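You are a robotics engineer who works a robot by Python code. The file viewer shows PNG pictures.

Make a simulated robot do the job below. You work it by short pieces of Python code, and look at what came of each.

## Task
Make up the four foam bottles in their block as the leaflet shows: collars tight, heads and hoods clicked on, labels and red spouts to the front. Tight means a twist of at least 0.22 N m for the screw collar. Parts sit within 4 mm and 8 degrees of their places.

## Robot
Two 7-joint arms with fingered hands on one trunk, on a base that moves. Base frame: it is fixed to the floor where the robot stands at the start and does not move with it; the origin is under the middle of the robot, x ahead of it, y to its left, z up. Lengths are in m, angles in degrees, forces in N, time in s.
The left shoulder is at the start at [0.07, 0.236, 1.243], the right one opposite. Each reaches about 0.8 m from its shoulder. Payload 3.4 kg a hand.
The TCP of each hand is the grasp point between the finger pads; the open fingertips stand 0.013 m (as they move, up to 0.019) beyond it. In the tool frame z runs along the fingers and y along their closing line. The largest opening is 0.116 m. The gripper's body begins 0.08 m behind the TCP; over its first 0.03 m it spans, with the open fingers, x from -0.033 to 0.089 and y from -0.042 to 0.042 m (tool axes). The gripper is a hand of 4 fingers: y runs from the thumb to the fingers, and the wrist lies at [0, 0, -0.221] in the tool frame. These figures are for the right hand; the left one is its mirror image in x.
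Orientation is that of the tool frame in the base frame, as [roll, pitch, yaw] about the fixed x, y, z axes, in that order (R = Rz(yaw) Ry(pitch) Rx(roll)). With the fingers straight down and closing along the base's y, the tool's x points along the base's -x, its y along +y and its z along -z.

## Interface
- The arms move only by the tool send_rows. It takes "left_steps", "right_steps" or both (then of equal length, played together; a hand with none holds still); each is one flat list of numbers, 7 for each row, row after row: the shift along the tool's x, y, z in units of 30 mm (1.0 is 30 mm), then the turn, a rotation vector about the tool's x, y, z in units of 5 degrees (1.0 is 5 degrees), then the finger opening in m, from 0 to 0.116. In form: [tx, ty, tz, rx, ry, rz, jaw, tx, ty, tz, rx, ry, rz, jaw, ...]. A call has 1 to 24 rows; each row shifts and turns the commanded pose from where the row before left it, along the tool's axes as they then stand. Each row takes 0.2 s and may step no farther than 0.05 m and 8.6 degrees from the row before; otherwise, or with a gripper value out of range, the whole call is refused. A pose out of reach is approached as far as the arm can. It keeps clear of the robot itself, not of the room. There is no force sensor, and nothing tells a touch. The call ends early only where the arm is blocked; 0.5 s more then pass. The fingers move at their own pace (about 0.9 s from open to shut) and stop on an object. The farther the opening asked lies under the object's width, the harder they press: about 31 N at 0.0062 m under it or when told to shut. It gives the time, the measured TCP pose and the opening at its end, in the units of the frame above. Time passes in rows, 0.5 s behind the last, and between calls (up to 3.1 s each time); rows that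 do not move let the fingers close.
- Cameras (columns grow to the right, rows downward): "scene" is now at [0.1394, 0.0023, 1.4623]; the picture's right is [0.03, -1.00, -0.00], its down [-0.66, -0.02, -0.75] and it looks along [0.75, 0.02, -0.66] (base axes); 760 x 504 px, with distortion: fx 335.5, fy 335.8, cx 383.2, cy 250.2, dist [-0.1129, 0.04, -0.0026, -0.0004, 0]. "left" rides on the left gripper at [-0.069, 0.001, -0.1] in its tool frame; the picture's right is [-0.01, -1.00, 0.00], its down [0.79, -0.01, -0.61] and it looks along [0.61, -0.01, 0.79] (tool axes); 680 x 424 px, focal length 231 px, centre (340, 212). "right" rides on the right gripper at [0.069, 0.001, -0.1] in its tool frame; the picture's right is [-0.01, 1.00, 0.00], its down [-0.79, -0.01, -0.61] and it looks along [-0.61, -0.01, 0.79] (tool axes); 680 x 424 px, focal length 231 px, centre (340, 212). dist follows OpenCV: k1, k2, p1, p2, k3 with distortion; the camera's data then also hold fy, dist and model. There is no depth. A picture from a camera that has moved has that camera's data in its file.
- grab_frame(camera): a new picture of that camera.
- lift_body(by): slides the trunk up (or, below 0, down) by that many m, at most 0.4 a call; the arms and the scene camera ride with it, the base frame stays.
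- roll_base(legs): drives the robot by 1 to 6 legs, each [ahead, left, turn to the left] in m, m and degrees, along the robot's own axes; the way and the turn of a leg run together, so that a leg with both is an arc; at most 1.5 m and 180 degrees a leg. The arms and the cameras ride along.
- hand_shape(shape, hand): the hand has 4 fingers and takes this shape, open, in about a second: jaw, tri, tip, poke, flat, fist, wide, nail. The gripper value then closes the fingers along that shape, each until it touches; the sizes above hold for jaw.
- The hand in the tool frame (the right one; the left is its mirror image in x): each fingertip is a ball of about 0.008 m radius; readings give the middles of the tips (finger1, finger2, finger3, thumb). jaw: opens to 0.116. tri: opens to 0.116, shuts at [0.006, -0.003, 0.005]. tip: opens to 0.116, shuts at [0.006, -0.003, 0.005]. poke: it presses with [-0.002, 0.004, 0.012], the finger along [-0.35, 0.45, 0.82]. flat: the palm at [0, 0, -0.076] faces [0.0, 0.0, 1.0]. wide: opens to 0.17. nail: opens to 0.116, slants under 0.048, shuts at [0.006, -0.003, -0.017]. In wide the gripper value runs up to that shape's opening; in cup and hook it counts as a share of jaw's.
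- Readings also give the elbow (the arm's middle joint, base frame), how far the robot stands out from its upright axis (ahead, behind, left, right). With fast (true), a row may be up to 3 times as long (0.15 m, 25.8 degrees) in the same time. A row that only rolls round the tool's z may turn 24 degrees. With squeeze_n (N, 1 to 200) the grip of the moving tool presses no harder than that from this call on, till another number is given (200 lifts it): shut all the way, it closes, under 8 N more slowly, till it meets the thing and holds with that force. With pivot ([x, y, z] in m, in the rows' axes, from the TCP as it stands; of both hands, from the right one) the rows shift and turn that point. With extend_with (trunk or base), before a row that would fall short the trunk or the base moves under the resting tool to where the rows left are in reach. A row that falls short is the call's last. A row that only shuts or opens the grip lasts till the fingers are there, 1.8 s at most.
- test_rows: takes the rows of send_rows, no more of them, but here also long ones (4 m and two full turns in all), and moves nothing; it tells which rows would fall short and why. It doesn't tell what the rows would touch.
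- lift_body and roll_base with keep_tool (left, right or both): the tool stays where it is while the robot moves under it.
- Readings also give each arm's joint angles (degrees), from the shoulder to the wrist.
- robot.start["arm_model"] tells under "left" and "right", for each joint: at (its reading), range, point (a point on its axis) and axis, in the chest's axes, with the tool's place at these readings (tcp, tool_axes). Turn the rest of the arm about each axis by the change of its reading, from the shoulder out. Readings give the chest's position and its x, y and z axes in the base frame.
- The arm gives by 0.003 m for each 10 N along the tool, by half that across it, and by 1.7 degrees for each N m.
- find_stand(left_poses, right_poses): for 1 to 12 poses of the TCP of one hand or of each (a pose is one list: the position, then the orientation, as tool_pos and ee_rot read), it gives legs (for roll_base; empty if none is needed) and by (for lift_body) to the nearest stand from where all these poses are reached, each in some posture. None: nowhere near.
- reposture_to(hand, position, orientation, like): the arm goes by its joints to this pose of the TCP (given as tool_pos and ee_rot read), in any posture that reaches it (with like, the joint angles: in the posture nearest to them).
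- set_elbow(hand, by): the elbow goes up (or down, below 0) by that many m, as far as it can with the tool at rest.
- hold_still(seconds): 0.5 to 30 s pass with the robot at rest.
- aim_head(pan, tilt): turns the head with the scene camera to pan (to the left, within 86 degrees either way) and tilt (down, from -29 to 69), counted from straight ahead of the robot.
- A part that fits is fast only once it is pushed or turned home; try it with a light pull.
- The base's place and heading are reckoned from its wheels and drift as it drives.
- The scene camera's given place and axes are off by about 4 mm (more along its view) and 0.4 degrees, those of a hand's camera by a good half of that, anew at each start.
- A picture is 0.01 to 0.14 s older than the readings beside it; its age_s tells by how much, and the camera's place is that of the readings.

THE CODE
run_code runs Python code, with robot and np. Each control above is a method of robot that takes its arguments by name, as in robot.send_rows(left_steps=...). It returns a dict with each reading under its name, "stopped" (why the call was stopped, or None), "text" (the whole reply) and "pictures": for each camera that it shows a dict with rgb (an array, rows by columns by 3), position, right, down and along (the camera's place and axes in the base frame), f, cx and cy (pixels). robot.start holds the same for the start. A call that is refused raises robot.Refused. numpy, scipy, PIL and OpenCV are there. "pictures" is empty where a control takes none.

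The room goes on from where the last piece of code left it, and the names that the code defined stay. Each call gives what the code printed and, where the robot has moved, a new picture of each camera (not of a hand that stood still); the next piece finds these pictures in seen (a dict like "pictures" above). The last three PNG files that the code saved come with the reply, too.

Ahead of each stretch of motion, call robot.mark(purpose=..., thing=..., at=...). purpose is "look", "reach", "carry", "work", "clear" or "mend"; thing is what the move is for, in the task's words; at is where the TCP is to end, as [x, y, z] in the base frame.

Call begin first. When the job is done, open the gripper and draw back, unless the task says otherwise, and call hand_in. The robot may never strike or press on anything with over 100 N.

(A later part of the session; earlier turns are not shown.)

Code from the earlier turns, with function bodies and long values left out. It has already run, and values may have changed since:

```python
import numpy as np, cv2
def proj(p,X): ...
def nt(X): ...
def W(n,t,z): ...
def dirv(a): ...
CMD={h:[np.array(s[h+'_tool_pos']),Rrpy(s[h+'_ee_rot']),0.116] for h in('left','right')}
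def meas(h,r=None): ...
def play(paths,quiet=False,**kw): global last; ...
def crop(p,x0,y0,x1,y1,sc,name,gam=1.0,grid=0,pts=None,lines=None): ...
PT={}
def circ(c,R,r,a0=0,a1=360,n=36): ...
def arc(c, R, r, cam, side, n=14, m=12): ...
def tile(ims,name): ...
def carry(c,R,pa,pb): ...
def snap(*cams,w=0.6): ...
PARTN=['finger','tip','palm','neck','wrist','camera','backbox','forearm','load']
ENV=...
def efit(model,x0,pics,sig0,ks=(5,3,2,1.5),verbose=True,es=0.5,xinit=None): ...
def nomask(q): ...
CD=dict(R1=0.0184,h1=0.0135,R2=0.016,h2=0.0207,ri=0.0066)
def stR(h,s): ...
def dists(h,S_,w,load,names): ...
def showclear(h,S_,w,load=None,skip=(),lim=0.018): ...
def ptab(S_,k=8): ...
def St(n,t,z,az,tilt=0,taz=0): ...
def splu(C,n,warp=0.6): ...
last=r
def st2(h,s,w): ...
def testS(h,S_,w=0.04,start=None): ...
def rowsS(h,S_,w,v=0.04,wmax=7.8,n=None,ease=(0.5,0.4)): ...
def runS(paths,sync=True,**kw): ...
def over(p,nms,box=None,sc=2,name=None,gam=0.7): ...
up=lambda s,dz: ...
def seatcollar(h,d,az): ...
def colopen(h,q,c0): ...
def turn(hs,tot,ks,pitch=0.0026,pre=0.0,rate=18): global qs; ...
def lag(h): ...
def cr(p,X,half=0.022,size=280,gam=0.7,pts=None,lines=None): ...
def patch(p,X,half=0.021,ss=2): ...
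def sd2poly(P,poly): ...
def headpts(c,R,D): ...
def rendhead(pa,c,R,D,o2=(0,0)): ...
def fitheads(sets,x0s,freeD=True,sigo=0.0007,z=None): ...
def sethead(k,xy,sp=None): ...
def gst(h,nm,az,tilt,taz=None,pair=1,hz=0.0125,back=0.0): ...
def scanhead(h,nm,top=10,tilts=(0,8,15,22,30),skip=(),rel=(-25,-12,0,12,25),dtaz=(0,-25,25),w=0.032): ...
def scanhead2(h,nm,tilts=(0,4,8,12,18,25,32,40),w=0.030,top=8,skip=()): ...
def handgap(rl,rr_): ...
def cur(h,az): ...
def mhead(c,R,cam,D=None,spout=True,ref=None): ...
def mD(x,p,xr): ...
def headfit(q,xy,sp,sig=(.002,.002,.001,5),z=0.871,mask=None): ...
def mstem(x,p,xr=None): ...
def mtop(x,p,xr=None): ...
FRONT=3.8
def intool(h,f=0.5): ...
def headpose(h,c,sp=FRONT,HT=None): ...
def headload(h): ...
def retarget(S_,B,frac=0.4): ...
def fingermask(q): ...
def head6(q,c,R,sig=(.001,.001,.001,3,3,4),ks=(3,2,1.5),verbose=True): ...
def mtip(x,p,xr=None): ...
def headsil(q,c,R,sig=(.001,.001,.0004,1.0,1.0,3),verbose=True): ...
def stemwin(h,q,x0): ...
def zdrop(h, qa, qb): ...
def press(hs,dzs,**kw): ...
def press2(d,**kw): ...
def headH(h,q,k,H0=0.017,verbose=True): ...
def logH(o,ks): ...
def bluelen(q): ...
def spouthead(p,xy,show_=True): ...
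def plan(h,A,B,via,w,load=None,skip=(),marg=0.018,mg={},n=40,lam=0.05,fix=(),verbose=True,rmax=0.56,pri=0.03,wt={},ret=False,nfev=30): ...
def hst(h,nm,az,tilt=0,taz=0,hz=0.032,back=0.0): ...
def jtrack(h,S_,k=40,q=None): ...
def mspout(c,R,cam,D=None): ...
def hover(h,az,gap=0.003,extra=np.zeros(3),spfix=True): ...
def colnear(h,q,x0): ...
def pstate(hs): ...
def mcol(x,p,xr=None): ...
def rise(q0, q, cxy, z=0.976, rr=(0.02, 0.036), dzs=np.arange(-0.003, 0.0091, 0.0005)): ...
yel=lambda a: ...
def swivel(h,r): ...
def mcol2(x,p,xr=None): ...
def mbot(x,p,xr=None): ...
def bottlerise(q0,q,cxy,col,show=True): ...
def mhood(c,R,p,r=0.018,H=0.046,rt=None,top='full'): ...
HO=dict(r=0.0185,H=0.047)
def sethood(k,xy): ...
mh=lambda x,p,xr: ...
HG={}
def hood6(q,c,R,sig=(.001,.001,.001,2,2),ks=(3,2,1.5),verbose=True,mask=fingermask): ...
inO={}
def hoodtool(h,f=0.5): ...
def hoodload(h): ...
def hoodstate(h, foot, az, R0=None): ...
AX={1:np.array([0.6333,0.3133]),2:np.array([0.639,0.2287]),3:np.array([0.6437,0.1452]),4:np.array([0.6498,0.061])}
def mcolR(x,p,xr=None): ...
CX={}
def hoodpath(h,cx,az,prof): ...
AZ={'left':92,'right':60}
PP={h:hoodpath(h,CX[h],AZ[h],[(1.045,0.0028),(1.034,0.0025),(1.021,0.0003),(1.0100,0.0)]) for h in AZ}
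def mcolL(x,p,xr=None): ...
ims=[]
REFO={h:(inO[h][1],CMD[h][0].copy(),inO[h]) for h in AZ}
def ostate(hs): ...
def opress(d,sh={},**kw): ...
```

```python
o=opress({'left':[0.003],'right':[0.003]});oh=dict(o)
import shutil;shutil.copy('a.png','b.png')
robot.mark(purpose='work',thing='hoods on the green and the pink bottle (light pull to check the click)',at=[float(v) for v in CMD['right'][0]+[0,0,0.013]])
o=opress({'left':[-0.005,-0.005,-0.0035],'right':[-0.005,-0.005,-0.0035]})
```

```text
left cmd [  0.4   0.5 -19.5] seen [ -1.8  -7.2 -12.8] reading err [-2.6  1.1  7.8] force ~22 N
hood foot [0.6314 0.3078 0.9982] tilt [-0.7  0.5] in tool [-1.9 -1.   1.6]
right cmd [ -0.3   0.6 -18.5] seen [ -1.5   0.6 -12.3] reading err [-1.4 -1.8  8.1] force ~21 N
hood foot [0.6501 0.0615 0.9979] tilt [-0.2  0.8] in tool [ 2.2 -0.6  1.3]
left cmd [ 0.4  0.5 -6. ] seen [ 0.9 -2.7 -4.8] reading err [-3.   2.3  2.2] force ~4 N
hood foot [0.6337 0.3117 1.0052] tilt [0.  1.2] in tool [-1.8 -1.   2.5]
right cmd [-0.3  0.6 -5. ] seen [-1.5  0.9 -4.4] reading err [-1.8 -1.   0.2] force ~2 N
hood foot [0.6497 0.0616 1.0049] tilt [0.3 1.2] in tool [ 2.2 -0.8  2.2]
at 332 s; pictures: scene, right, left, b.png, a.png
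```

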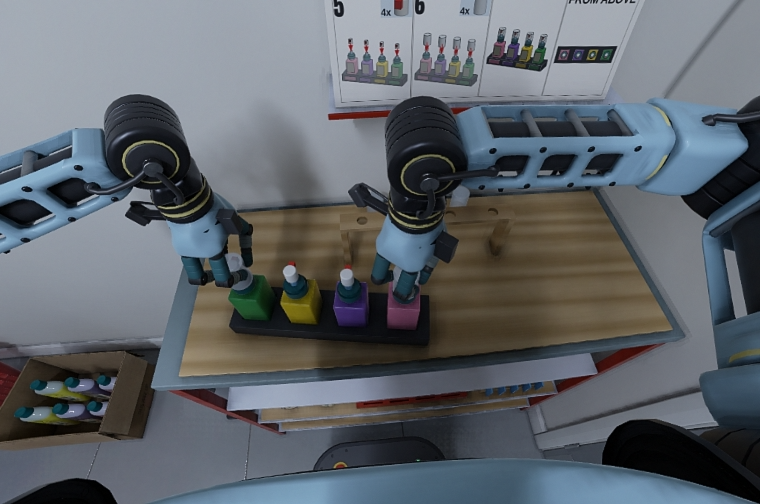

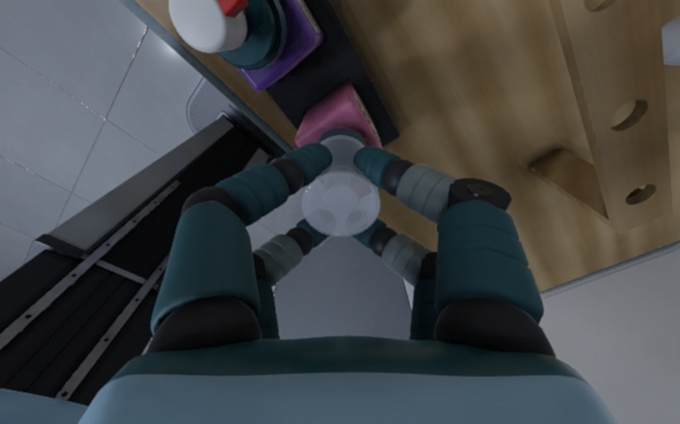

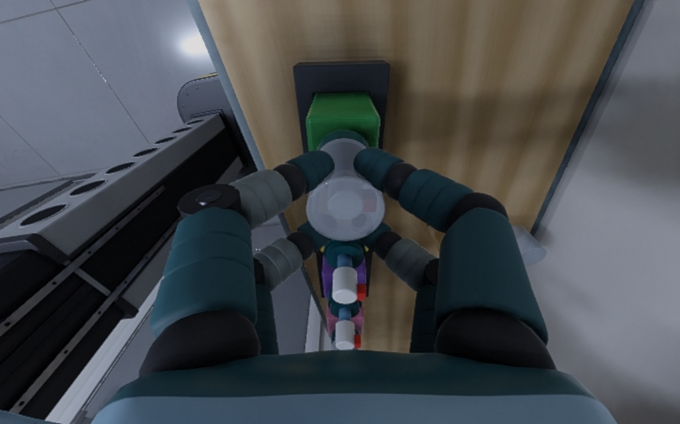

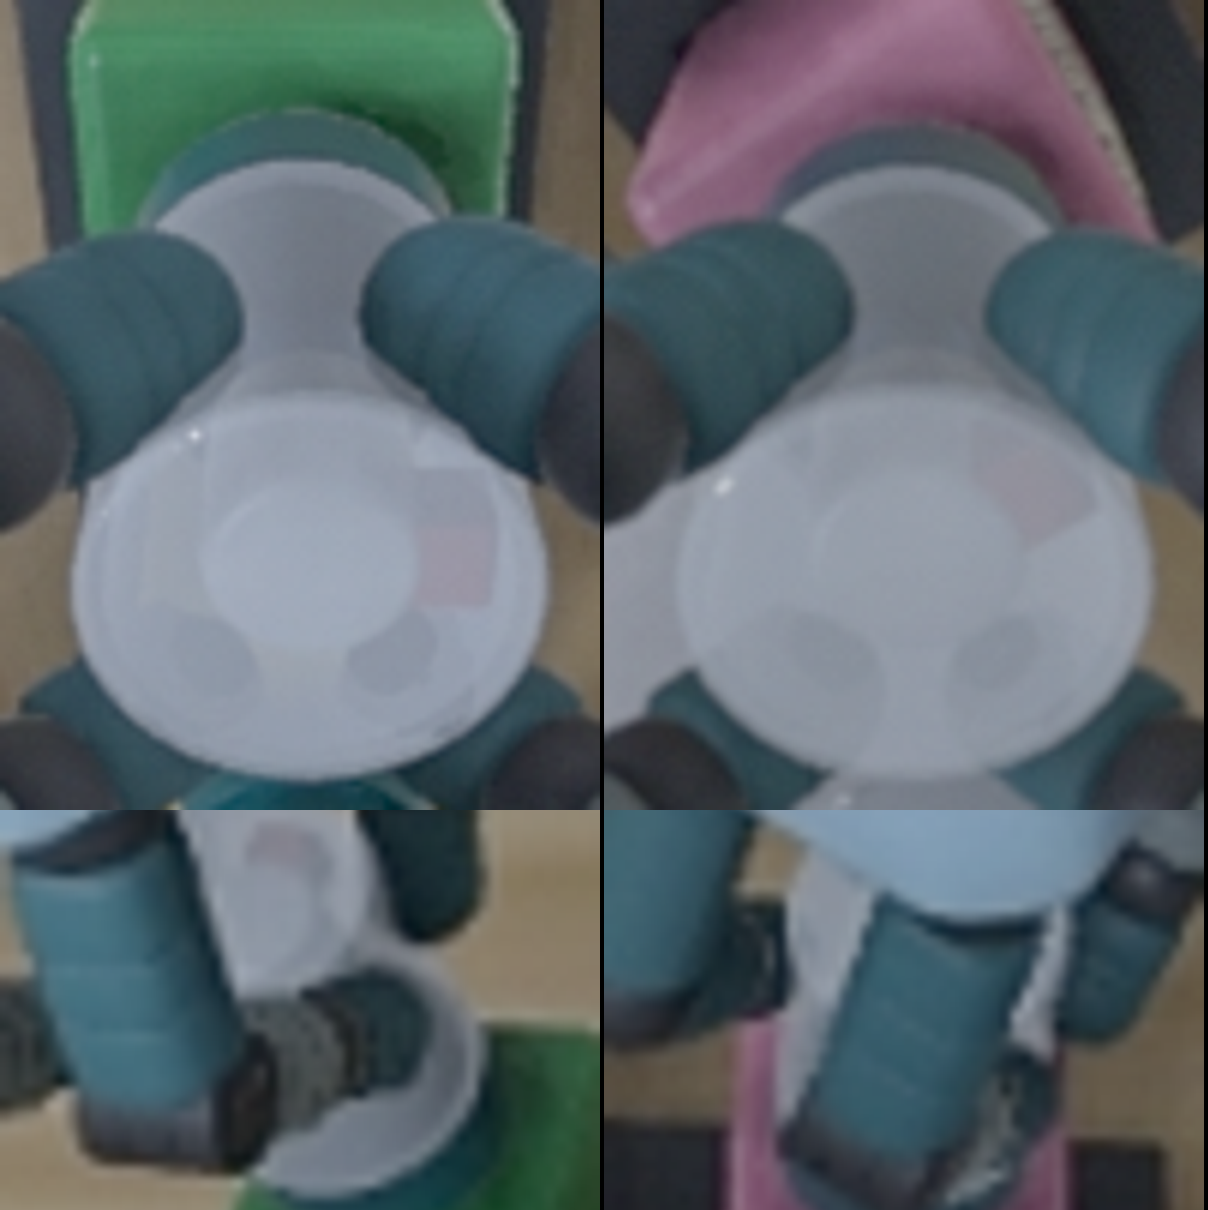

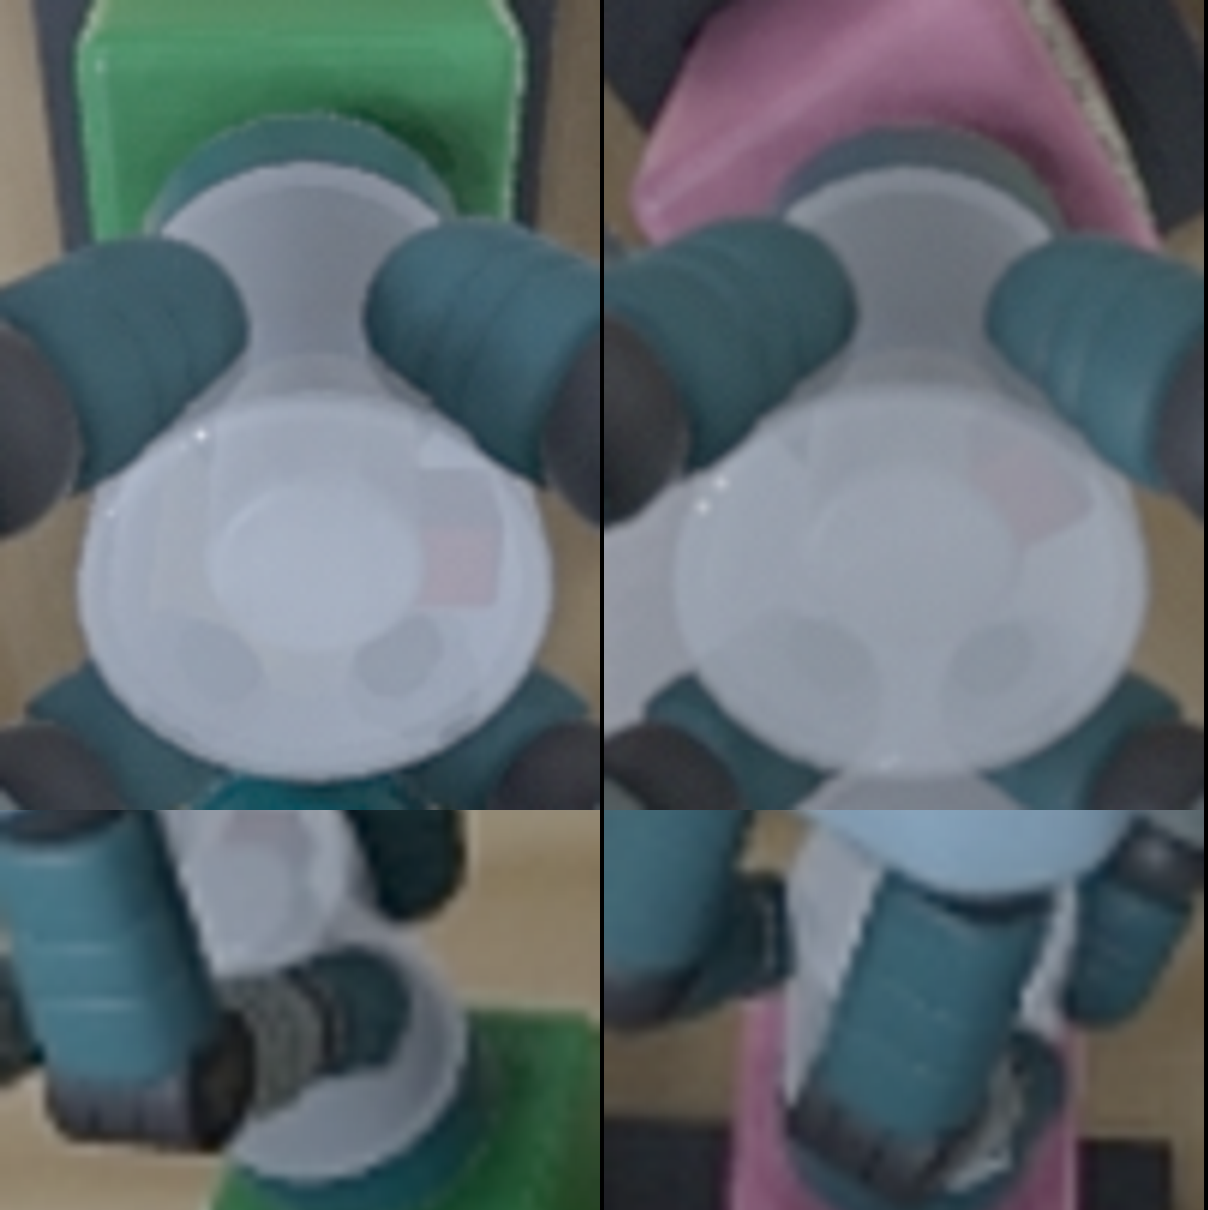

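```python
for k,c in((1,AX[1]),(4,AX[4])): ENV['O%d'%k]=[('cyl',np.r_[c,1.023],0.0185,0.0237)]
def scanhood(h,nm,kinds=(0,1,-1),hzs=(0.036,),top=5,wc=0.032,wp=0.047,ymax=10,tilts=range(0,44,4),azs=range(-180,180,8)):
    res={}
    names=['wall','rack','ledge','table']
    for kind in kinds:
        S_=[];key=[]
        for hz in hzs:
            for az in azs:
                for ti in tilts:
                    for ta in (range(120,270,8) if ti else[0]):
                        s=hst(h,nm,az,ti,ta,hz=hz) if kind==0 else gst(h,nm,az,ti,ta,kind,hz=hz)
                        R_=stR(h,s)[0]
                        if abs(R_[2,1])>np.sin(np.radians(ymax if kind else 32)): continue
                        S_.append(s);key.append((hz,az,ti,ta,np.degrees(np.arcsin(R_[2,0])),np.degrees(np.arcsin(R_[2,1]))))
        S_=np.array(S_);D,tag,L=dists(h,S_,wc if kind==0 else wp,None,names);M=np.array([D[k].min(1) for k in names]).T*1000
        ok=np.where((L<0.56)&(M[:,3]>3))[0];ok=ok[np.argsort(-M[ok,:3].min(1))];print(h,nm,'kind',kind);got=[]
        for i in ok:
            if any(abs((key[i][1]-a+180)%360-180)<20 for a in got): continue
            got.append(key[i][1]);print('   hz %.3f az %d tilt %d taz %d (x %.0f y %.0f)'%key[i],np.round(M[i]),[PARTN[int(tag[D[k][i].argmin()])] for k in names[:3]],'L %.3f'%L[i])
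            if len(got)>=top: break
import time;t0=time.time()
scanhood('right','hoodC',top=4);print(time.time()-t0)
```

```text
right hoodC kind 0
   hz 0.036 az -76 tilt 28 taz 192 (x 1 y -28) [ 9. 10. 21. 15.] ['finger', 'palm', 'wrist'] L 0.476
   hz 0.036 az 100 tilt 28 taz 192 (x 1 y 28) [ 9. 10. 21. 15.] ['finger', 'palm', 'wrist'] L 0.476
   hz 0.036 az 44 tilt 28 taz 168 (x 15 y 23) [ 7. 10. 16. 13.] ['tip', 'backbox', 'wrist'] L 0.488
   hz 0.036 az -20 tilt 28 taz 216 (x 15 y -23) [ 7. 10. 25. 13.] ['tip', 'backbox', 'wrist'] L 0.486
right hoodC kind 1
   hz 0.036 az 52 tilt 20 taz 224 (x 20 y 3) [12. 12. 17. 13.] ['finger', 'palm', 'forearm'] L 0.502
   hz 0.036 az -28 tilt 20 taz 160 (x 20 y -3) [12. 12. 12. 13.] ['finger', 'palm', 'wrist'] L 0.504
   hz 0.036 az 28 tilt 20 taz 224 (x 19 y -5) [ 4.  5. 18. 12.] ['camera', 'backbox', 'forearm'] L 0.498
   hz 0.036 az -4 tilt 20 taz 160 (x 19 y 5) [ 4.  5. 11. 12.] ['camera', 'backbox', 'wrist'] L 0.500
right hoodC kind -1
   hz 0.036 az -132 tilt 28 taz 248 (x -26 y 9) [13. 13. 26.  5.] ['finger', 'camera', 'wrist'] L 0.517
   hz 0.036 az 148 tilt 32 taz 136 (x -31 y -6) [ 8. 11. 33.  4.] ['finger', 'palm', 'wrist'] L 0.521
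   hz 0.036 az -108 tilt 28 taz 232 (x -26 y -9) [ 5.  9. 32.  5.] ['finger', 'palm', 'wrist'] L 0.500
   hz 0.036 az 12 tilt 36 taz 208 (x 34 y -9) [-0.  1. 30. 22.] ['tip', 'backbox', 'wrist'] L 0.473
14.288297176361084
at 332 s; pictures: none, as the robot has not moved
```

```python
GR={'right':gst('right','hoodC',52,20,226,1,hz=0.0345),'left':gst('left','hoodB',-28,20,158,1,hz=0.0345)}
for h in GR: print(h,np.round(nt(GR[h][:3]),3));showclear(h,GR[h][None],0.047,lim=0.025)
PRE={};PL={};REL={}
for h,az,sg in(('right',60,-1),('left',92,1)):
    A0=cur(h,az);A1=up(A0,-0.0055);A2=up(A1,0.03);REL[h]=(A1,A2);G=GR[h];g=nt(G[:3])
    Pre=G.copy();Pre[:3]=W(g[0]-0.012,g[1]+sg*0.036,g[2]+0.008);Pre[4:]*=1.15;PRE[h]=Pre
    ta=np.degrees(np.arctan2(G[5],G[4]))
    if h=='right': via=[St(0.665,-0.15,1.09,58,4,230),St(0.73,-0.33,1.03,56,14,228),St(0.82,-0.385,0.95,54,22,226),St(0.875,-0.335,0.922,52,23,226)]
    else: via=[St(0.715,0.172,1.085,80,3,160),St(0.78,0.16,1.02,40,12,160),St(0.85,0.115,0.95,-5,20,160),St(0.88,0.05,0.922,-25,23,158)]
    PL[h],_=plan(h,A2,Pre,via,0.047,ret=True,marg=0.022,nfev=25);ptab(PL[h],9)
    S2=splu(np.array([Pre,(Pre+G)/2,G]),30,0);showclear(h,S2,0.047)
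    full=np.vstack([A1[None],PL[h],S2]);testS(h,full);jtrack(h,full)
```

```text
right [ 0.903 -0.255  0.903]
right clear: hoodC/tip 5@0, hoodC/finger 9@0, table/tip 11@0, wall/finger 12@0, rack/palm 12@0, wall/tip 13@0, rack/backbox 14@0, wall/camera 14@0, ledge/forearm 17@0, ledge/wrist 20@0, table/finger 21@0 | reach max 0.504
left [ 0.904 -0.039  0.903]
left clear: hoodB/tip 5@0, hoodB/finger 9@0, wall/finger 11@0, table/tip 11@0, wall/tip 12@0, wall/camera 13@0, rack/palm 14@0, ledge/forearm 14@0, rack/backbox 15@0, ledge/wrist 20@0, table/finger 21@0 | reach max 0.549
right clear: rack/palm 0@99, hoodC/tip 7@98, rack/finger 10@99, hoodC/finger 12@98, O4/tip 13@0 | reach max 0.491
   nt [ 0.649 -0.079  1.064] az 60 tilt 0.3 taz -157
   nt [ 0.673 -0.133  1.078] az 57 tilt 7.1 taz -121
   nt [ 0.7   -0.194  1.069] az 54 tilt 13.3 taz -126
   nt [ 0.727 -0.249  1.054] az 51 tilt 18.8 taz -129
   nt [ 0.758 -0.306  1.033] az 47 tilt 24.2 taz -131
   nt [ 0.796 -0.355  1.006] az 42 tilt 29.0 taz -133
   nt [ 0.845 -0.37   0.97 ] az 36 tilt 31.1 taz -135
   nt [ 0.893 -0.346  0.929] az 34 tilt 29.6 taz -137
   nt [ 0.891 -0.291  0.911] az 52 tilt 23.0 taz -134
right clear: hoodC/tip 0@53, rack/palm 0@0, hoodC/finger 6@56, rack/finger 10@0, table/tip 11@96, wall/finger 12@96, wall/tip 13@96, rack/backbox 13@86, wall/camera 14@96, ledge/forearm 17@96 | reach max 0.504
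right every row is in reach
right fingertips at the last pose, as now bent (base frame): [[0.956, -0.051, 0.909], [0.932, -0.078, 0.897], [0.916, -0.065, 0.895], [0.937, -0.035, 0.91]]
right q min [  78.   34.  -99.   71.  -91.   45. -105.] max [ 98.  83. -87. 127. -82.  91. -52.] end [  80.   42.  -99.   71.  -90.   53. -101.] elbow t [-0.518 -0.38 ] z min 1.201 err 0.0001
left clear: rack/palm 2@99, hoodB/tip 6@96, hoodB/finger 13@98, O1/tip 14@0, rack/finger 15@98 | reach max 0.514
   nt [0.686 0.172 1.064] az 92 tilt 0.2 taz -5
   nt [0.72  0.154 1.083] az 79 tilt 2.6 taz 172
   nt [0.758 0.133 1.071] az 64 tilt 7.5 taz 169
   nt [0.79  0.113 1.049] az 51 tilt 12.2 taz 169
   nt [0.823 0.093 1.022] az 37 tilt 17.2 taz 169
   nt [0.854 0.074 0.994] az 24 tilt 21.8 taz 169
   nt [0.882 0.055 0.966] az 10 tilt 25.7 taz 169
   nt [0.9   0.029 0.935] az -8 tilt 26.3 taz 165
   nt [ 0.892 -0.003  0.911] az -28 tilt 23.0 taz 158
left clear: hoodB/tip 0@53, rack/palm 2@0, hoodB/finger 6@56, wall/finger 11@96, rack/backbox 11@56, table/tip 11@96, wall/tip 12@96, wall/camera 13@96, ledge/forearm 14@96, rack/finger 15@0 | reach max 0.549
left every row is in reach
left fingertips at the last pose, as now bent (base frame): [[0.912, 0.155, 0.909], [0.879, 0.171, 0.897], [0.869, 0.15, 0.895], [0.901, 0.133, 0.909]]
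left q min [  76.    2.  -93.   49. -115.   57.  -81.] max [ 88.  56. -77. 121. -87. 100.  54.] end [  76.    2.  -92.   49. -105.   59.  -81.] elbow t [0.204 0.433] z min 1.175 err 0.0002
at 332 s; pictures: scene
```

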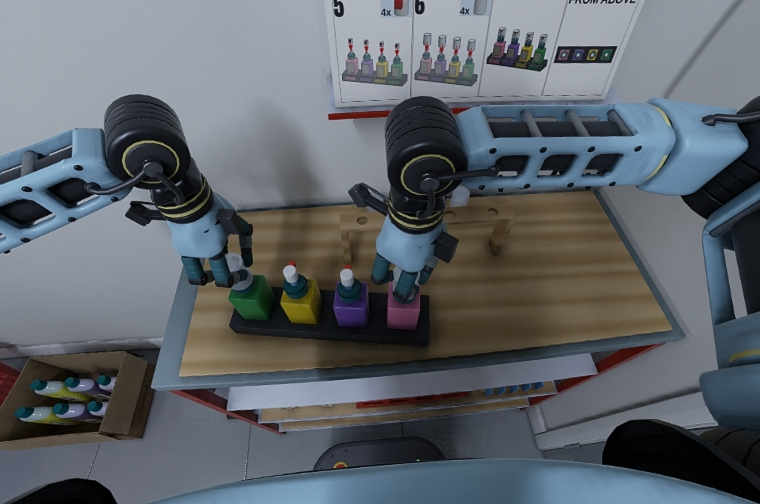

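```python
CP={}
for h,az,sg in(('right',60,-1),('left',92,1)):
    A1,A2=REL[h];G=GR[h];g=nt(G[:3]);ta=np.degrees(np.arctan2(G[5],G[4]))
    if h=='right': via=[St(0.675,-0.15,1.085,57,7,235),St(0.75,-0.30,1.04,50,21,229),St(0.84,-0.37,0.975,44,29,226),St(0.895,-0.33,0.94,42,27,224),St(0.905,-0.275,0.924,48,23,225)]
    else: via=[St(0.72,0.165,1.085,80,3,165),St(0.79,0.135,1.04,45,12,165),St(0.86,0.085,0.98,5,23,165),St(0.895,0.03,0.94,-15,25,162),St(0.905,-0.02,0.924,-24,23,159)]
    PL[h],CP[h]=plan(h,A2,G,via,0.047,ret=True,marg=0.022,mg={'hoodB':0.012,'hoodC':0.012},nfev=30,n=60);ptab(PL[h],12)
    full=np.vstack([A1[None],PL[h]]);testS(h,full);jtrack(h,full)
n=max(len(rowsS(h,PL[h],0.047,0.04)) for h in PL);handgap(*[rowsS(h,PL[h],0.047,0.04,n=n) for h in('left','right')])
```

```text
right clear: hoodC/tip 2@94, hoodC/finger 9@99, rack/palm 11@89, table/tip 11@99, wall/finger 12@99, O4/tip 12@0, wall/tip 13@99, rack/backbox 13@98, wall/camera 14@99, ledge/wrist 17@94, ledge/forearm 17@99 | reach max 0.506
   nt [ 0.649 -0.079  1.064] az 60 tilt 0.3 taz -157
   nt [ 0.665 -0.123  1.086] az 58 tilt 5.6 taz -118
   nt [ 0.685 -0.174  1.088] az 56 tilt 11.2 taz -122
   nt [ 0.706 -0.221  1.078] az 55 tilt 15.9 taz -126
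   nt [ 0.731 -0.269  1.061] az 53 tilt 20.8 taz -128
   nt [ 0.756 -0.31   1.04 ] az 50 tilt 25.2 taz -130
   nt [ 0.789 -0.347  1.014] az 47 tilt 29.9 taz -130
   nt [ 0.826 -0.37   0.985] az 42 tilt 33.8 taz -129
   nt [ 0.869 -0.367  0.951] az 34 tilt 36.5 taz -125
   nt [ 0.895 -0.329  0.93 ] az 32 tilt 36.8 taz -119
   nt [ 0.901 -0.275  0.922] az 41 tilt 32.9 taz -117
   nt [ 0.903 -0.255  0.903] az 52 tilt 20.0 taz -134
right every row is in reach
right fingertips at the last pose, as now bent (base frame): [[0.956, -0.051, 0.909], [0.932, -0.078, 0.897], [0.916, -0.065, 0.895], [0.937, -0.035, 0.91]]
right q min [  75.   34. -105.   70.  -90.   45. -113.] max [ 99.  84. -86. 128. -63.  91. -52.] end [  84.   42. -105.   71.  -86.   51. -102.] elbow t [-0.519 -0.38 ] z min 1.196 err 0.0001
left clear: hoodB/tip 3@93, hoodB/finger 9@99, wall/finger 11@99, table/tip 11@99, wall/tip 12@99, wall/camera 13@99, rack/palm 14@98, O1/tip 14@0, ledge/forearm 14@99, rack/backbox 15@95, ledge/wrist 18@90 | reach max 0.549
   nt [0.686 0.172 1.064] az 92 tilt 0.2 taz -5
   nt [0.714 0.162 1.083] az 81 tilt 2.0 taz 153
   nt [0.748 0.148 1.08 ] az 67 tilt 5.6 taz 160
   nt [0.776 0.135 1.065] az 55 tilt 9.3 taz 162
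   nt [0.804 0.12  1.044] az 43 tilt 13.4 taz 164
   nt [0.829 0.104 1.025] az 32 tilt 17.3 taz 165
   nt [0.855 0.084 1.005] az 21 tilt 21.6 taz 165
   nt [0.876 0.061 0.987] az 11 tilt 25.6 taz 164
   nt [0.892 0.03  0.969] az 1 tilt 29.0 taz 161
   nt [0.899 0.001 0.95 ] az -9 tilt 29.9 taz 154
   nt [ 0.901 -0.026  0.927] az -22 tilt 28.1 taz 145
   nt [ 0.904 -0.039  0.903] az -28 tilt 20.0 taz 158
left every row is in reach
left fingertips at the last pose, as now bent (base frame): [[0.912, 0.155, 0.908], [0.879, 0.171, 0.896], [0.869, 0.15, 0.895], [0.901, 0.133, 0.909]]
left q min [  74.    2.  -92.   49. -114.   54.  -81.] max [ 88.  56. -77. 121. -87. 100.  54.] end [  75.    2.  -92.   49. -105.   60.  -81.] elbow t [0.204 0.433] z min 1.171 err 0.0002
hand gap mm [144 181 219 255 282 301 319 335 347 351 345 321 272 215 168 137 116 111]
at 332 s; pictures: scene
```

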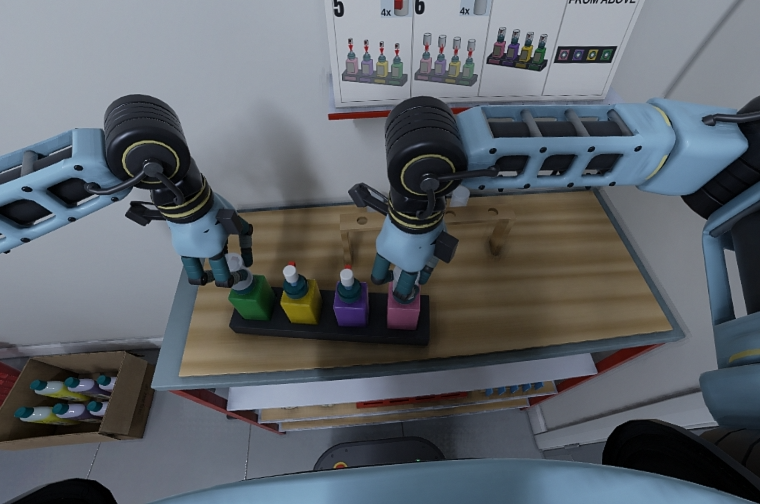

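```python
robot.mark(purpose='clear',thing='hoods on the green and the pink bottle',at=[float(x) for x in REL['right'][1][:3]])
play({h:[list(st2(h,up(REL[h][0],0.0025),0.0155)),list(st2(h,REL[h][0],0.0155)),list(st2(h,REL[h][0],0.038))] for h in REL},quiet=True)
print(last['left_opening'],last['right_opening'])
IS={'right':127,'left':124};P_={}
for h in REL:
    Sx=np.vstack([np.linspace(*REL[h],10)[:-1],PL[h][:IS[h]]]);showclear(h,Sx[10:],0.047,lim=0.02);P_[h]=(Sx,[0.038,0.047,0.047,0.047,0.047,0.047],[0.02,0.035,0.04,0.035,0.025,0.018],6.5)
robot.mark(purpose='reach',thing='hoods for the yellow and the purple bottle',at=[float(x) for x in PL['right'][IS['right']-1][:3]])
runS(P_)
ims=[];QB={}
for h,k in(('left','hoodB'),('right','hoodC')):
    q=snap(h)[0];QB[h]=q;over(q,[k,'rack'],name='b.png' if h=='left' else 'c.png')
p=snap('scene')[0];crop(p,215,245,435,335,7,'a.png',0.8);
```

```text
0.0391 0.0404
right clear: O4/tip 12@0, rack/finger 20@95 | reach max 0.506
left clear: O1/tip 14@0, wall/camera 19@99, rack/finger 20@99 | reach max 0.496
right pos [ 0.9432 -0.1125  0.9279] nt [ 0.8981 -0.3093  0.9279] err mm [-0.7 -0.2  0.9] rot err [ 0.14  0.01 -0.07] open 0.0473 q [75.1, 56.9, -93.0, 72.4, -65.1, 44.9, -111.2] elbow nt [ 0.5246 -0.4645  1.1984]
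left pos [0.8776 0.187  0.9467] nt [ 0.8973 -0.0027  0.9467] err mm [-2.6 -0.2 -0.5] rot err [ 0.21 -0.1  -0.01] open 0.0465 q [75.2, 22.2, -87.5, 76.6, -111.9, 55.1, -55.4] elbow nt [0.6146 0.3016 1.1785]
t 338.8 stopped None chest [0.288, 0.0461, 1.245]
at 339 s; pictures: scene, right, left, b.png, c.png, a.png
```

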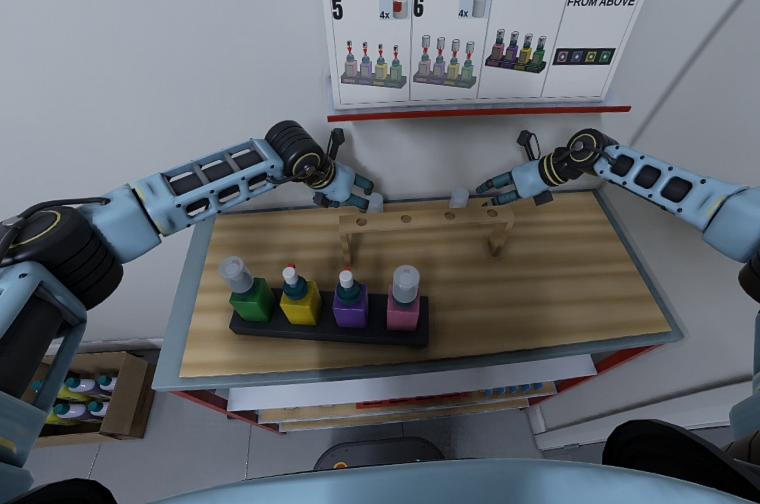

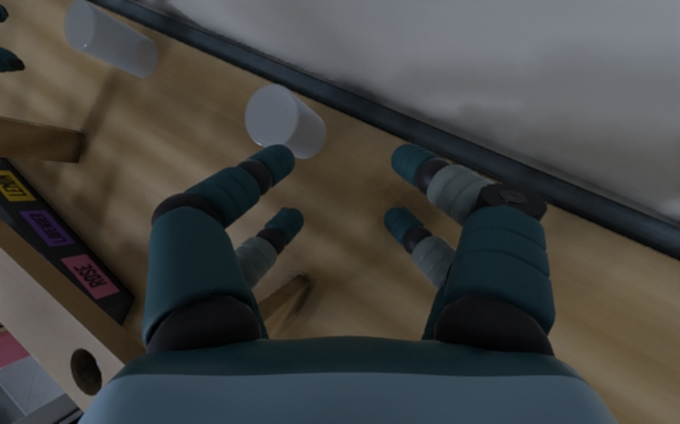

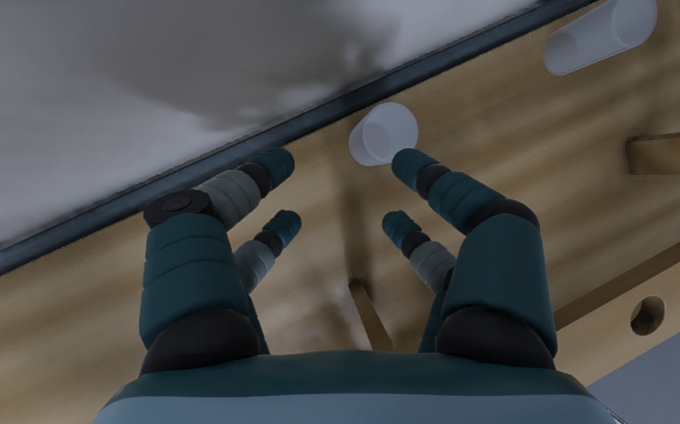

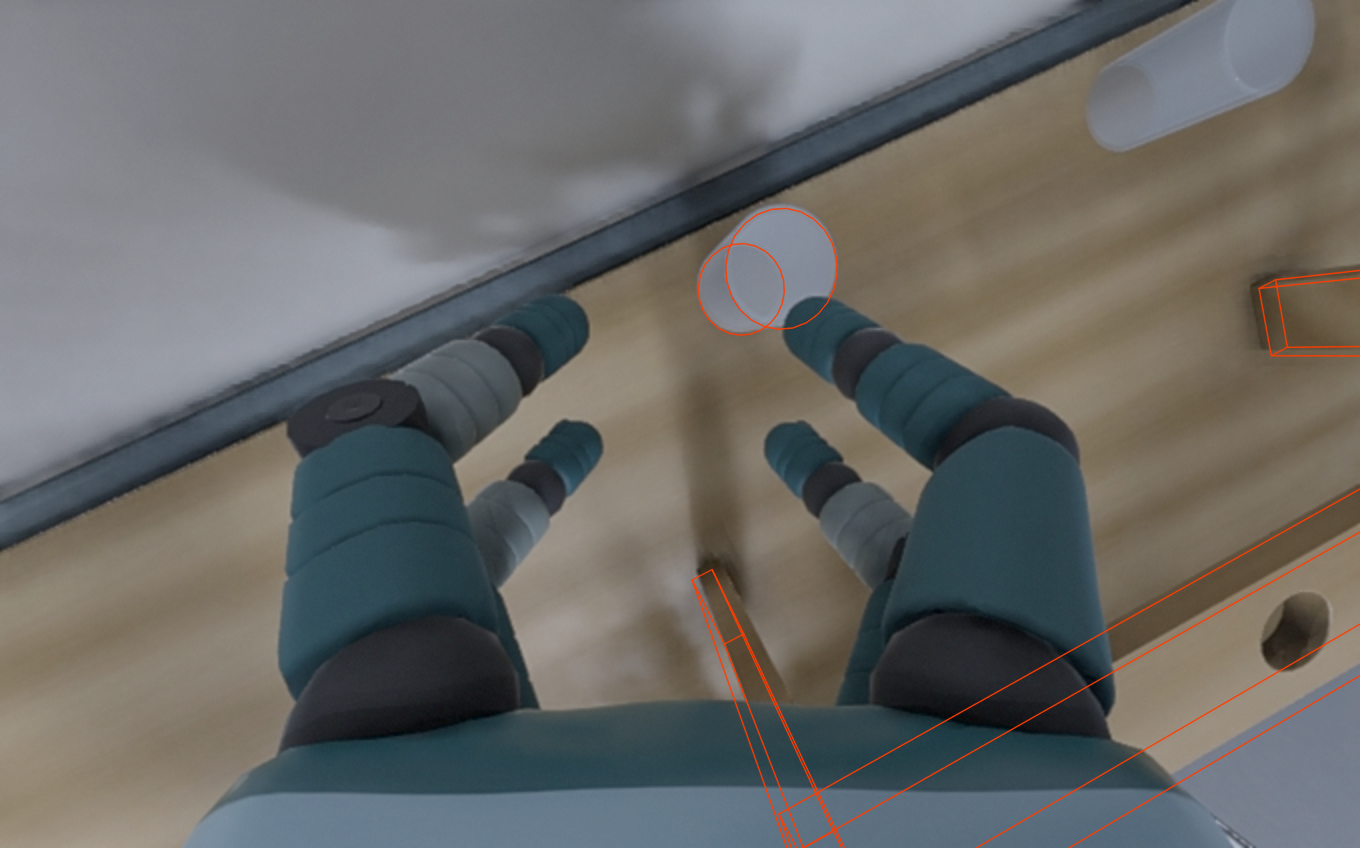

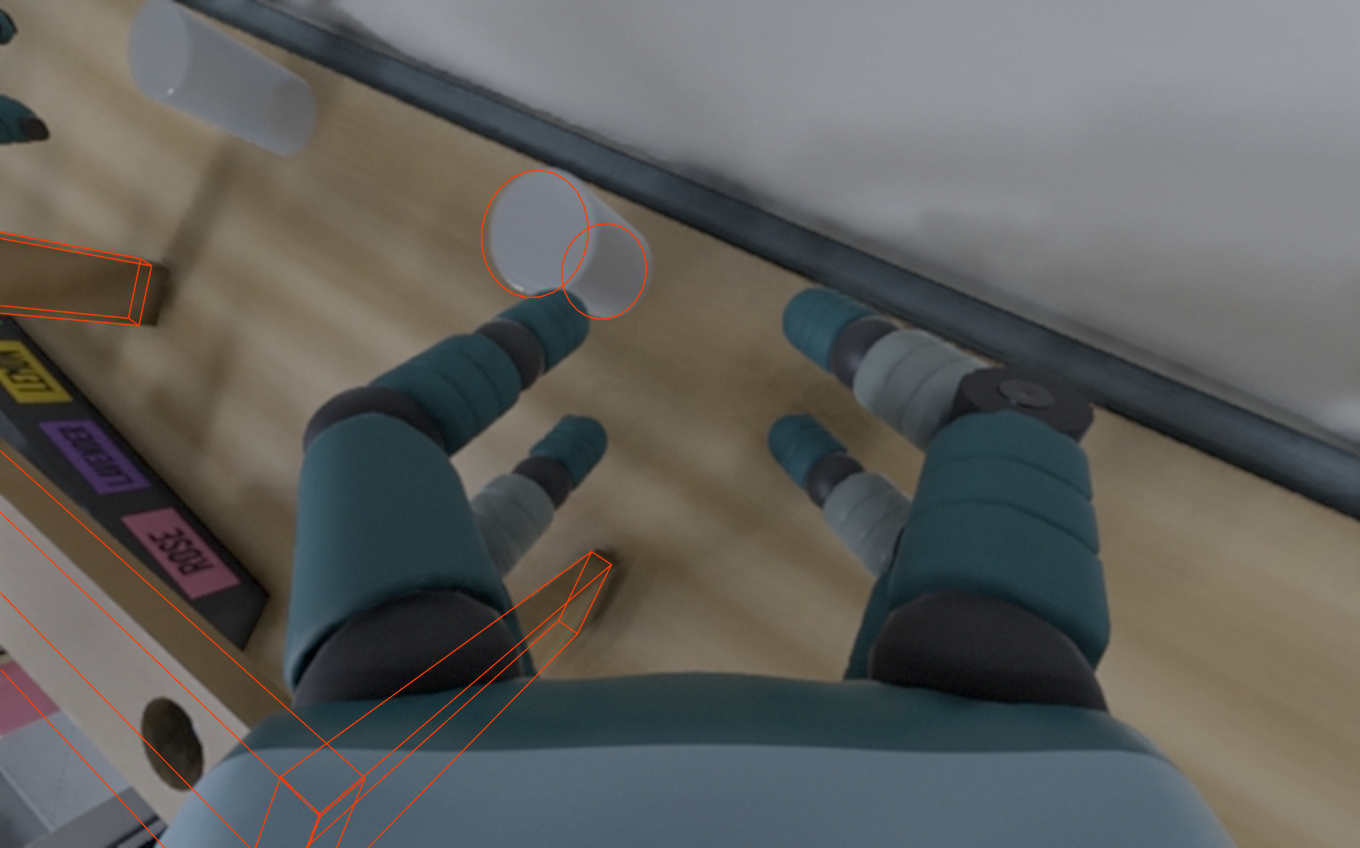

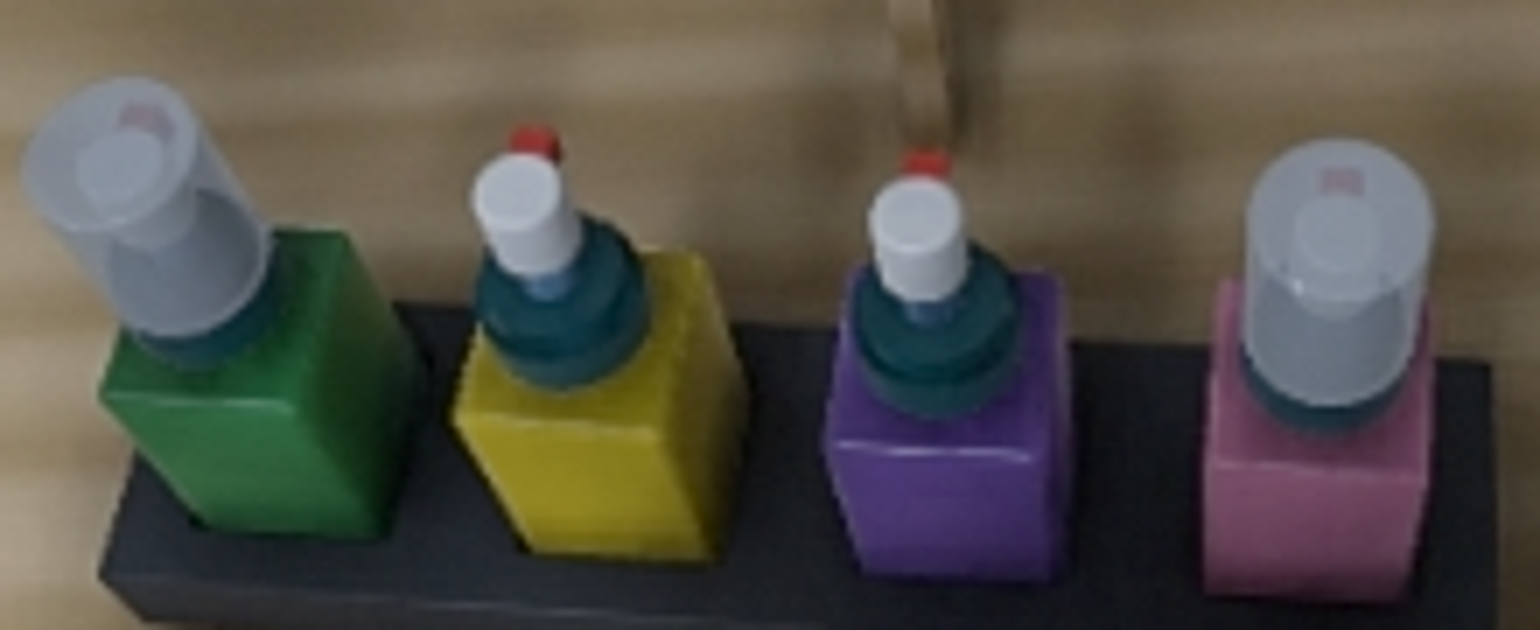

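```python
ims=[];AZ={'left':-28,'right':52};HK={'left':'hoodB','right':'hoodC'};FP={}
for h,k in HK.items():
    q=QB[h];x=efit(mh,np.r_[PT[k][:2],0.871],[fingermask(q)],[.004,.004,.001],ks=(5,4,3,2,1.5));print(np.round((x[:2]-PT[k][:2])*1000,1),np.round(nt(x),4));sethood(k,x[:2])
    ims.append(cr(q,x+[0,0,0.025],half=0.04,size=600,gam=0.6,pts=np.vstack([a for a,b in mh(x,q,0)])))
tile(ims,'a.png')
GR={'right':gst('right','hoodC',52,20,226,1,hz=0.0345),'left':gst('left','hoodB',-28,20,158,1,hz=0.0345)}
for h in HK:
    A=cur(h,AZ[h]);G=GR[h];T=PL[h][IS[h]-1:];via=[T[len(T)//3],T[2*len(T)//3]]
    FP[h]=plan(h,A,G,via,0.049,marg=0.016,mg={HK[h]:0.008},wt={HK[h]:2},n=30,lam=0.03,pri=0.02);ptab(FP[h],6)
```

```text
fit [0.9105 0.1442 0.8711] 
 sd [0.0001 0.0001 0.0004] n 58 med res px 0.12
[1.2 0.2] [ 0.9204 -0.0514  0.8711]
fit [ 0.9506 -0.045   0.8706] 
 sd [0.0001 0.0003 0.0003] n 50 med res px 0.2
[ 2.1 -1.8] [ 0.9196 -0.2449  0.8706]
left clear: hoodB/tip 6@94, wall/finger 9@99, hoodB/finger 10@99, wall/tip 10@99, table/tip 11@99, wall/camera 12@99, ledge/forearm 13@96, rack/palm 14@60, ledge/wrist 15@55, rack/backbox 16@99 | reach max 0.549
   nt [ 0.9   -0.003  0.947] az -11 tilt 29.9 taz 152
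   nt [ 0.901 -0.015  0.941] az -16 tilt 30.0 taz 148
   nt [ 0.9   -0.026  0.932] az -21 tilt 29.0 taz 144
   nt [ 0.9   -0.032  0.922] az -26 tilt 26.0 taz 142
   nt [ 0.901 -0.035  0.912] az -28 tilt 22.3 taz 147
   nt [ 0.906 -0.039  0.903] az -28 tilt 20.0 taz 158
right clear: hoodC/tip 6@79, hoodC/finger 10@99, wall/finger 10@99, wall/tip 11@99, table/tip 11@99, wall/camera 12@99, rack/palm 13@88, ledge/wrist 14@60, rack/backbox 15@86, ledge/forearm 16@98 | reach max 0.504
   nt [ 0.899 -0.309  0.927] az 35 tilt 36.3 taz -117
   nt [ 0.902 -0.289  0.928] az 34 tilt 36.7 taz -116
   nt [ 0.903 -0.269  0.928] az 37 tilt 34.9 taz -117
   nt [ 0.903 -0.259  0.923] az 43 tilt 30.0 taz -120
   nt [ 0.903 -0.257  0.914] az 48 tilt 24.7 taz -126
   nt [ 0.905 -0.257  0.903] az 52 tilt 20.0 taz -134
at 339 s; pictures: a.png
```

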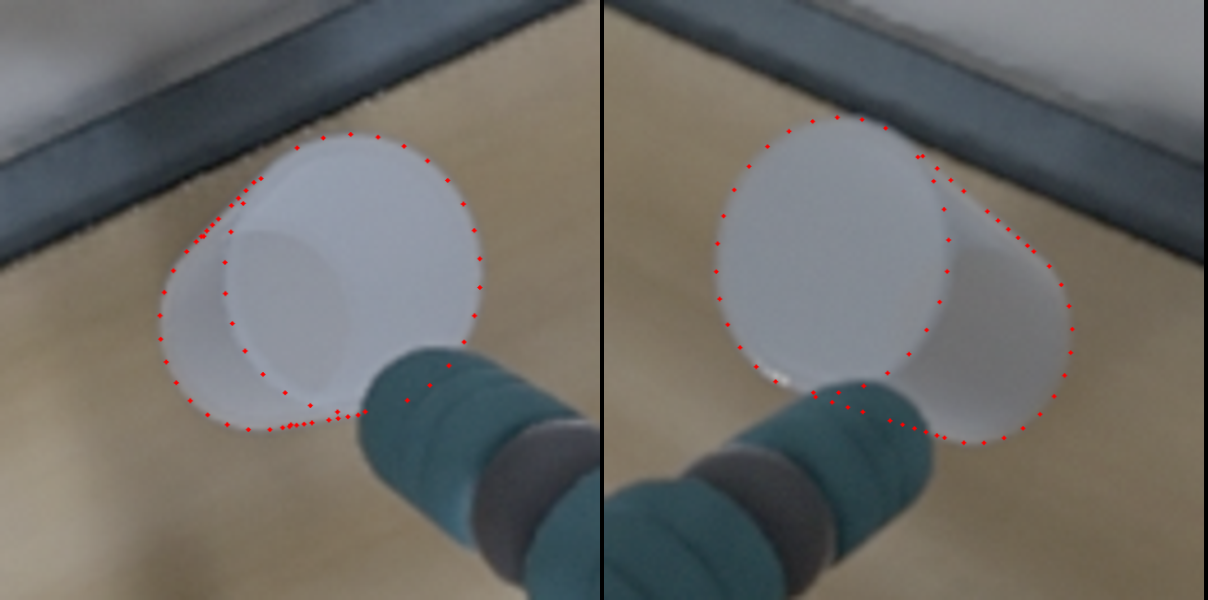

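```python
ims=[]
for h in HK:
    q=QB[h];t0_=nt(np.r_[PT[HK[h]][:2],0])[1];L=[np.array([W(n_,t0_-0.1,0.871),W(n_,t0_+0.1,0.871)]) for n_ in(0.959,)]
    ims.append(crop(q,220,30,460,200,3,None,0.6,lines=L))
tile(ims,'b.png')
robot.mark(purpose='reach',thing='hoods for the yellow and the purple bottle',at=[float(x) for x in GR['right'][:3]])
runS({h:(FP[h],0.049,[0.014,0.012,0.008],4.0) for h in HK})
ims=[]
def mtopc(c,R,p): return [circ(c+R[:,2]*HO['H'],R,HO['r'],n=40)]
for h,k in HK.items():
    q=snap(h)[0];md=lambda x,p,xr:mtopc(x[:3],np.eye(3),p);x=efit(md,np.r_[PT[k][:2],0.871],[fingermask(q)],[.002,.002,.0007],ks=(4,3,2,1.5));HG[h]=(x,q)
    print(h,'hood axis in tool',np.round((x+[0,0,0.0345]-q['tcp'][0])@q['tcp'][1]*1000,1),'tips',last[h+'_fingertips'])
    ims.append(cr(q,x+[0,0,0.035],half=0.04,size=700,gam=0.6,pts=np.vstack([a for a,b in md(x,q,0)])))
tile(ims,'a.png')
```

```text
left pos [0.893  0.1529 0.9033] nt [ 0.9051 -0.0393  0.9033] err mm [-0.3 -0.4  0. ] rot err [-0.17 -0.15 -0.04] open 0.0489 q [75.3, 4.2, -91.4, 52.4, -106.3, 59.6, -78.9] elbow nt [0.6223 0.2143 1.1751]
right pos [ 0.9376 -0.0604  0.9028] nt [ 0.9037 -0.2572  0.9028] err mm [-1.  -0.1 -0.5] rot err [ 0.1  -0.22 -0.02] open 0.049 q [82.9, 43.3, -103.3, 72.6, -87.9, 50.8, -100.8] elbow nt [ 0.5721 -0.4147  1.2142]
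t 341.4 stopped None chest [0.2884, 0.0462, 1.245]
fit [0.9103 0.1433 0.8709] 
 sd [0.     0.     0.0002] n 43 med res px 0.05
left hood axis in tool [-19.5  -0.7   4.8] tips [[-0.0192, 0.0333, 0.0052], [0.0187, 0.032, 0.0039], [0.0188, -0.0326, 0.0043], [-0.0193, -0.032, 0.004]]
fit [ 0.9502 -0.0437  0.8697] 
 sd [0.     0.0001 0.0002] n 43 med res px 0.09
right hood axis in tool [19.4 -0.9  6.2] tips [[0.0189, 0.0334, 0.0045], [-0.0186, 0.0323, 0.0039], [-0.019, -0.0322, 0.0043], [0.0189, -0.0322, 0.004]]
at 341 s; pictures: scene, right, left, b.png, a.png
```

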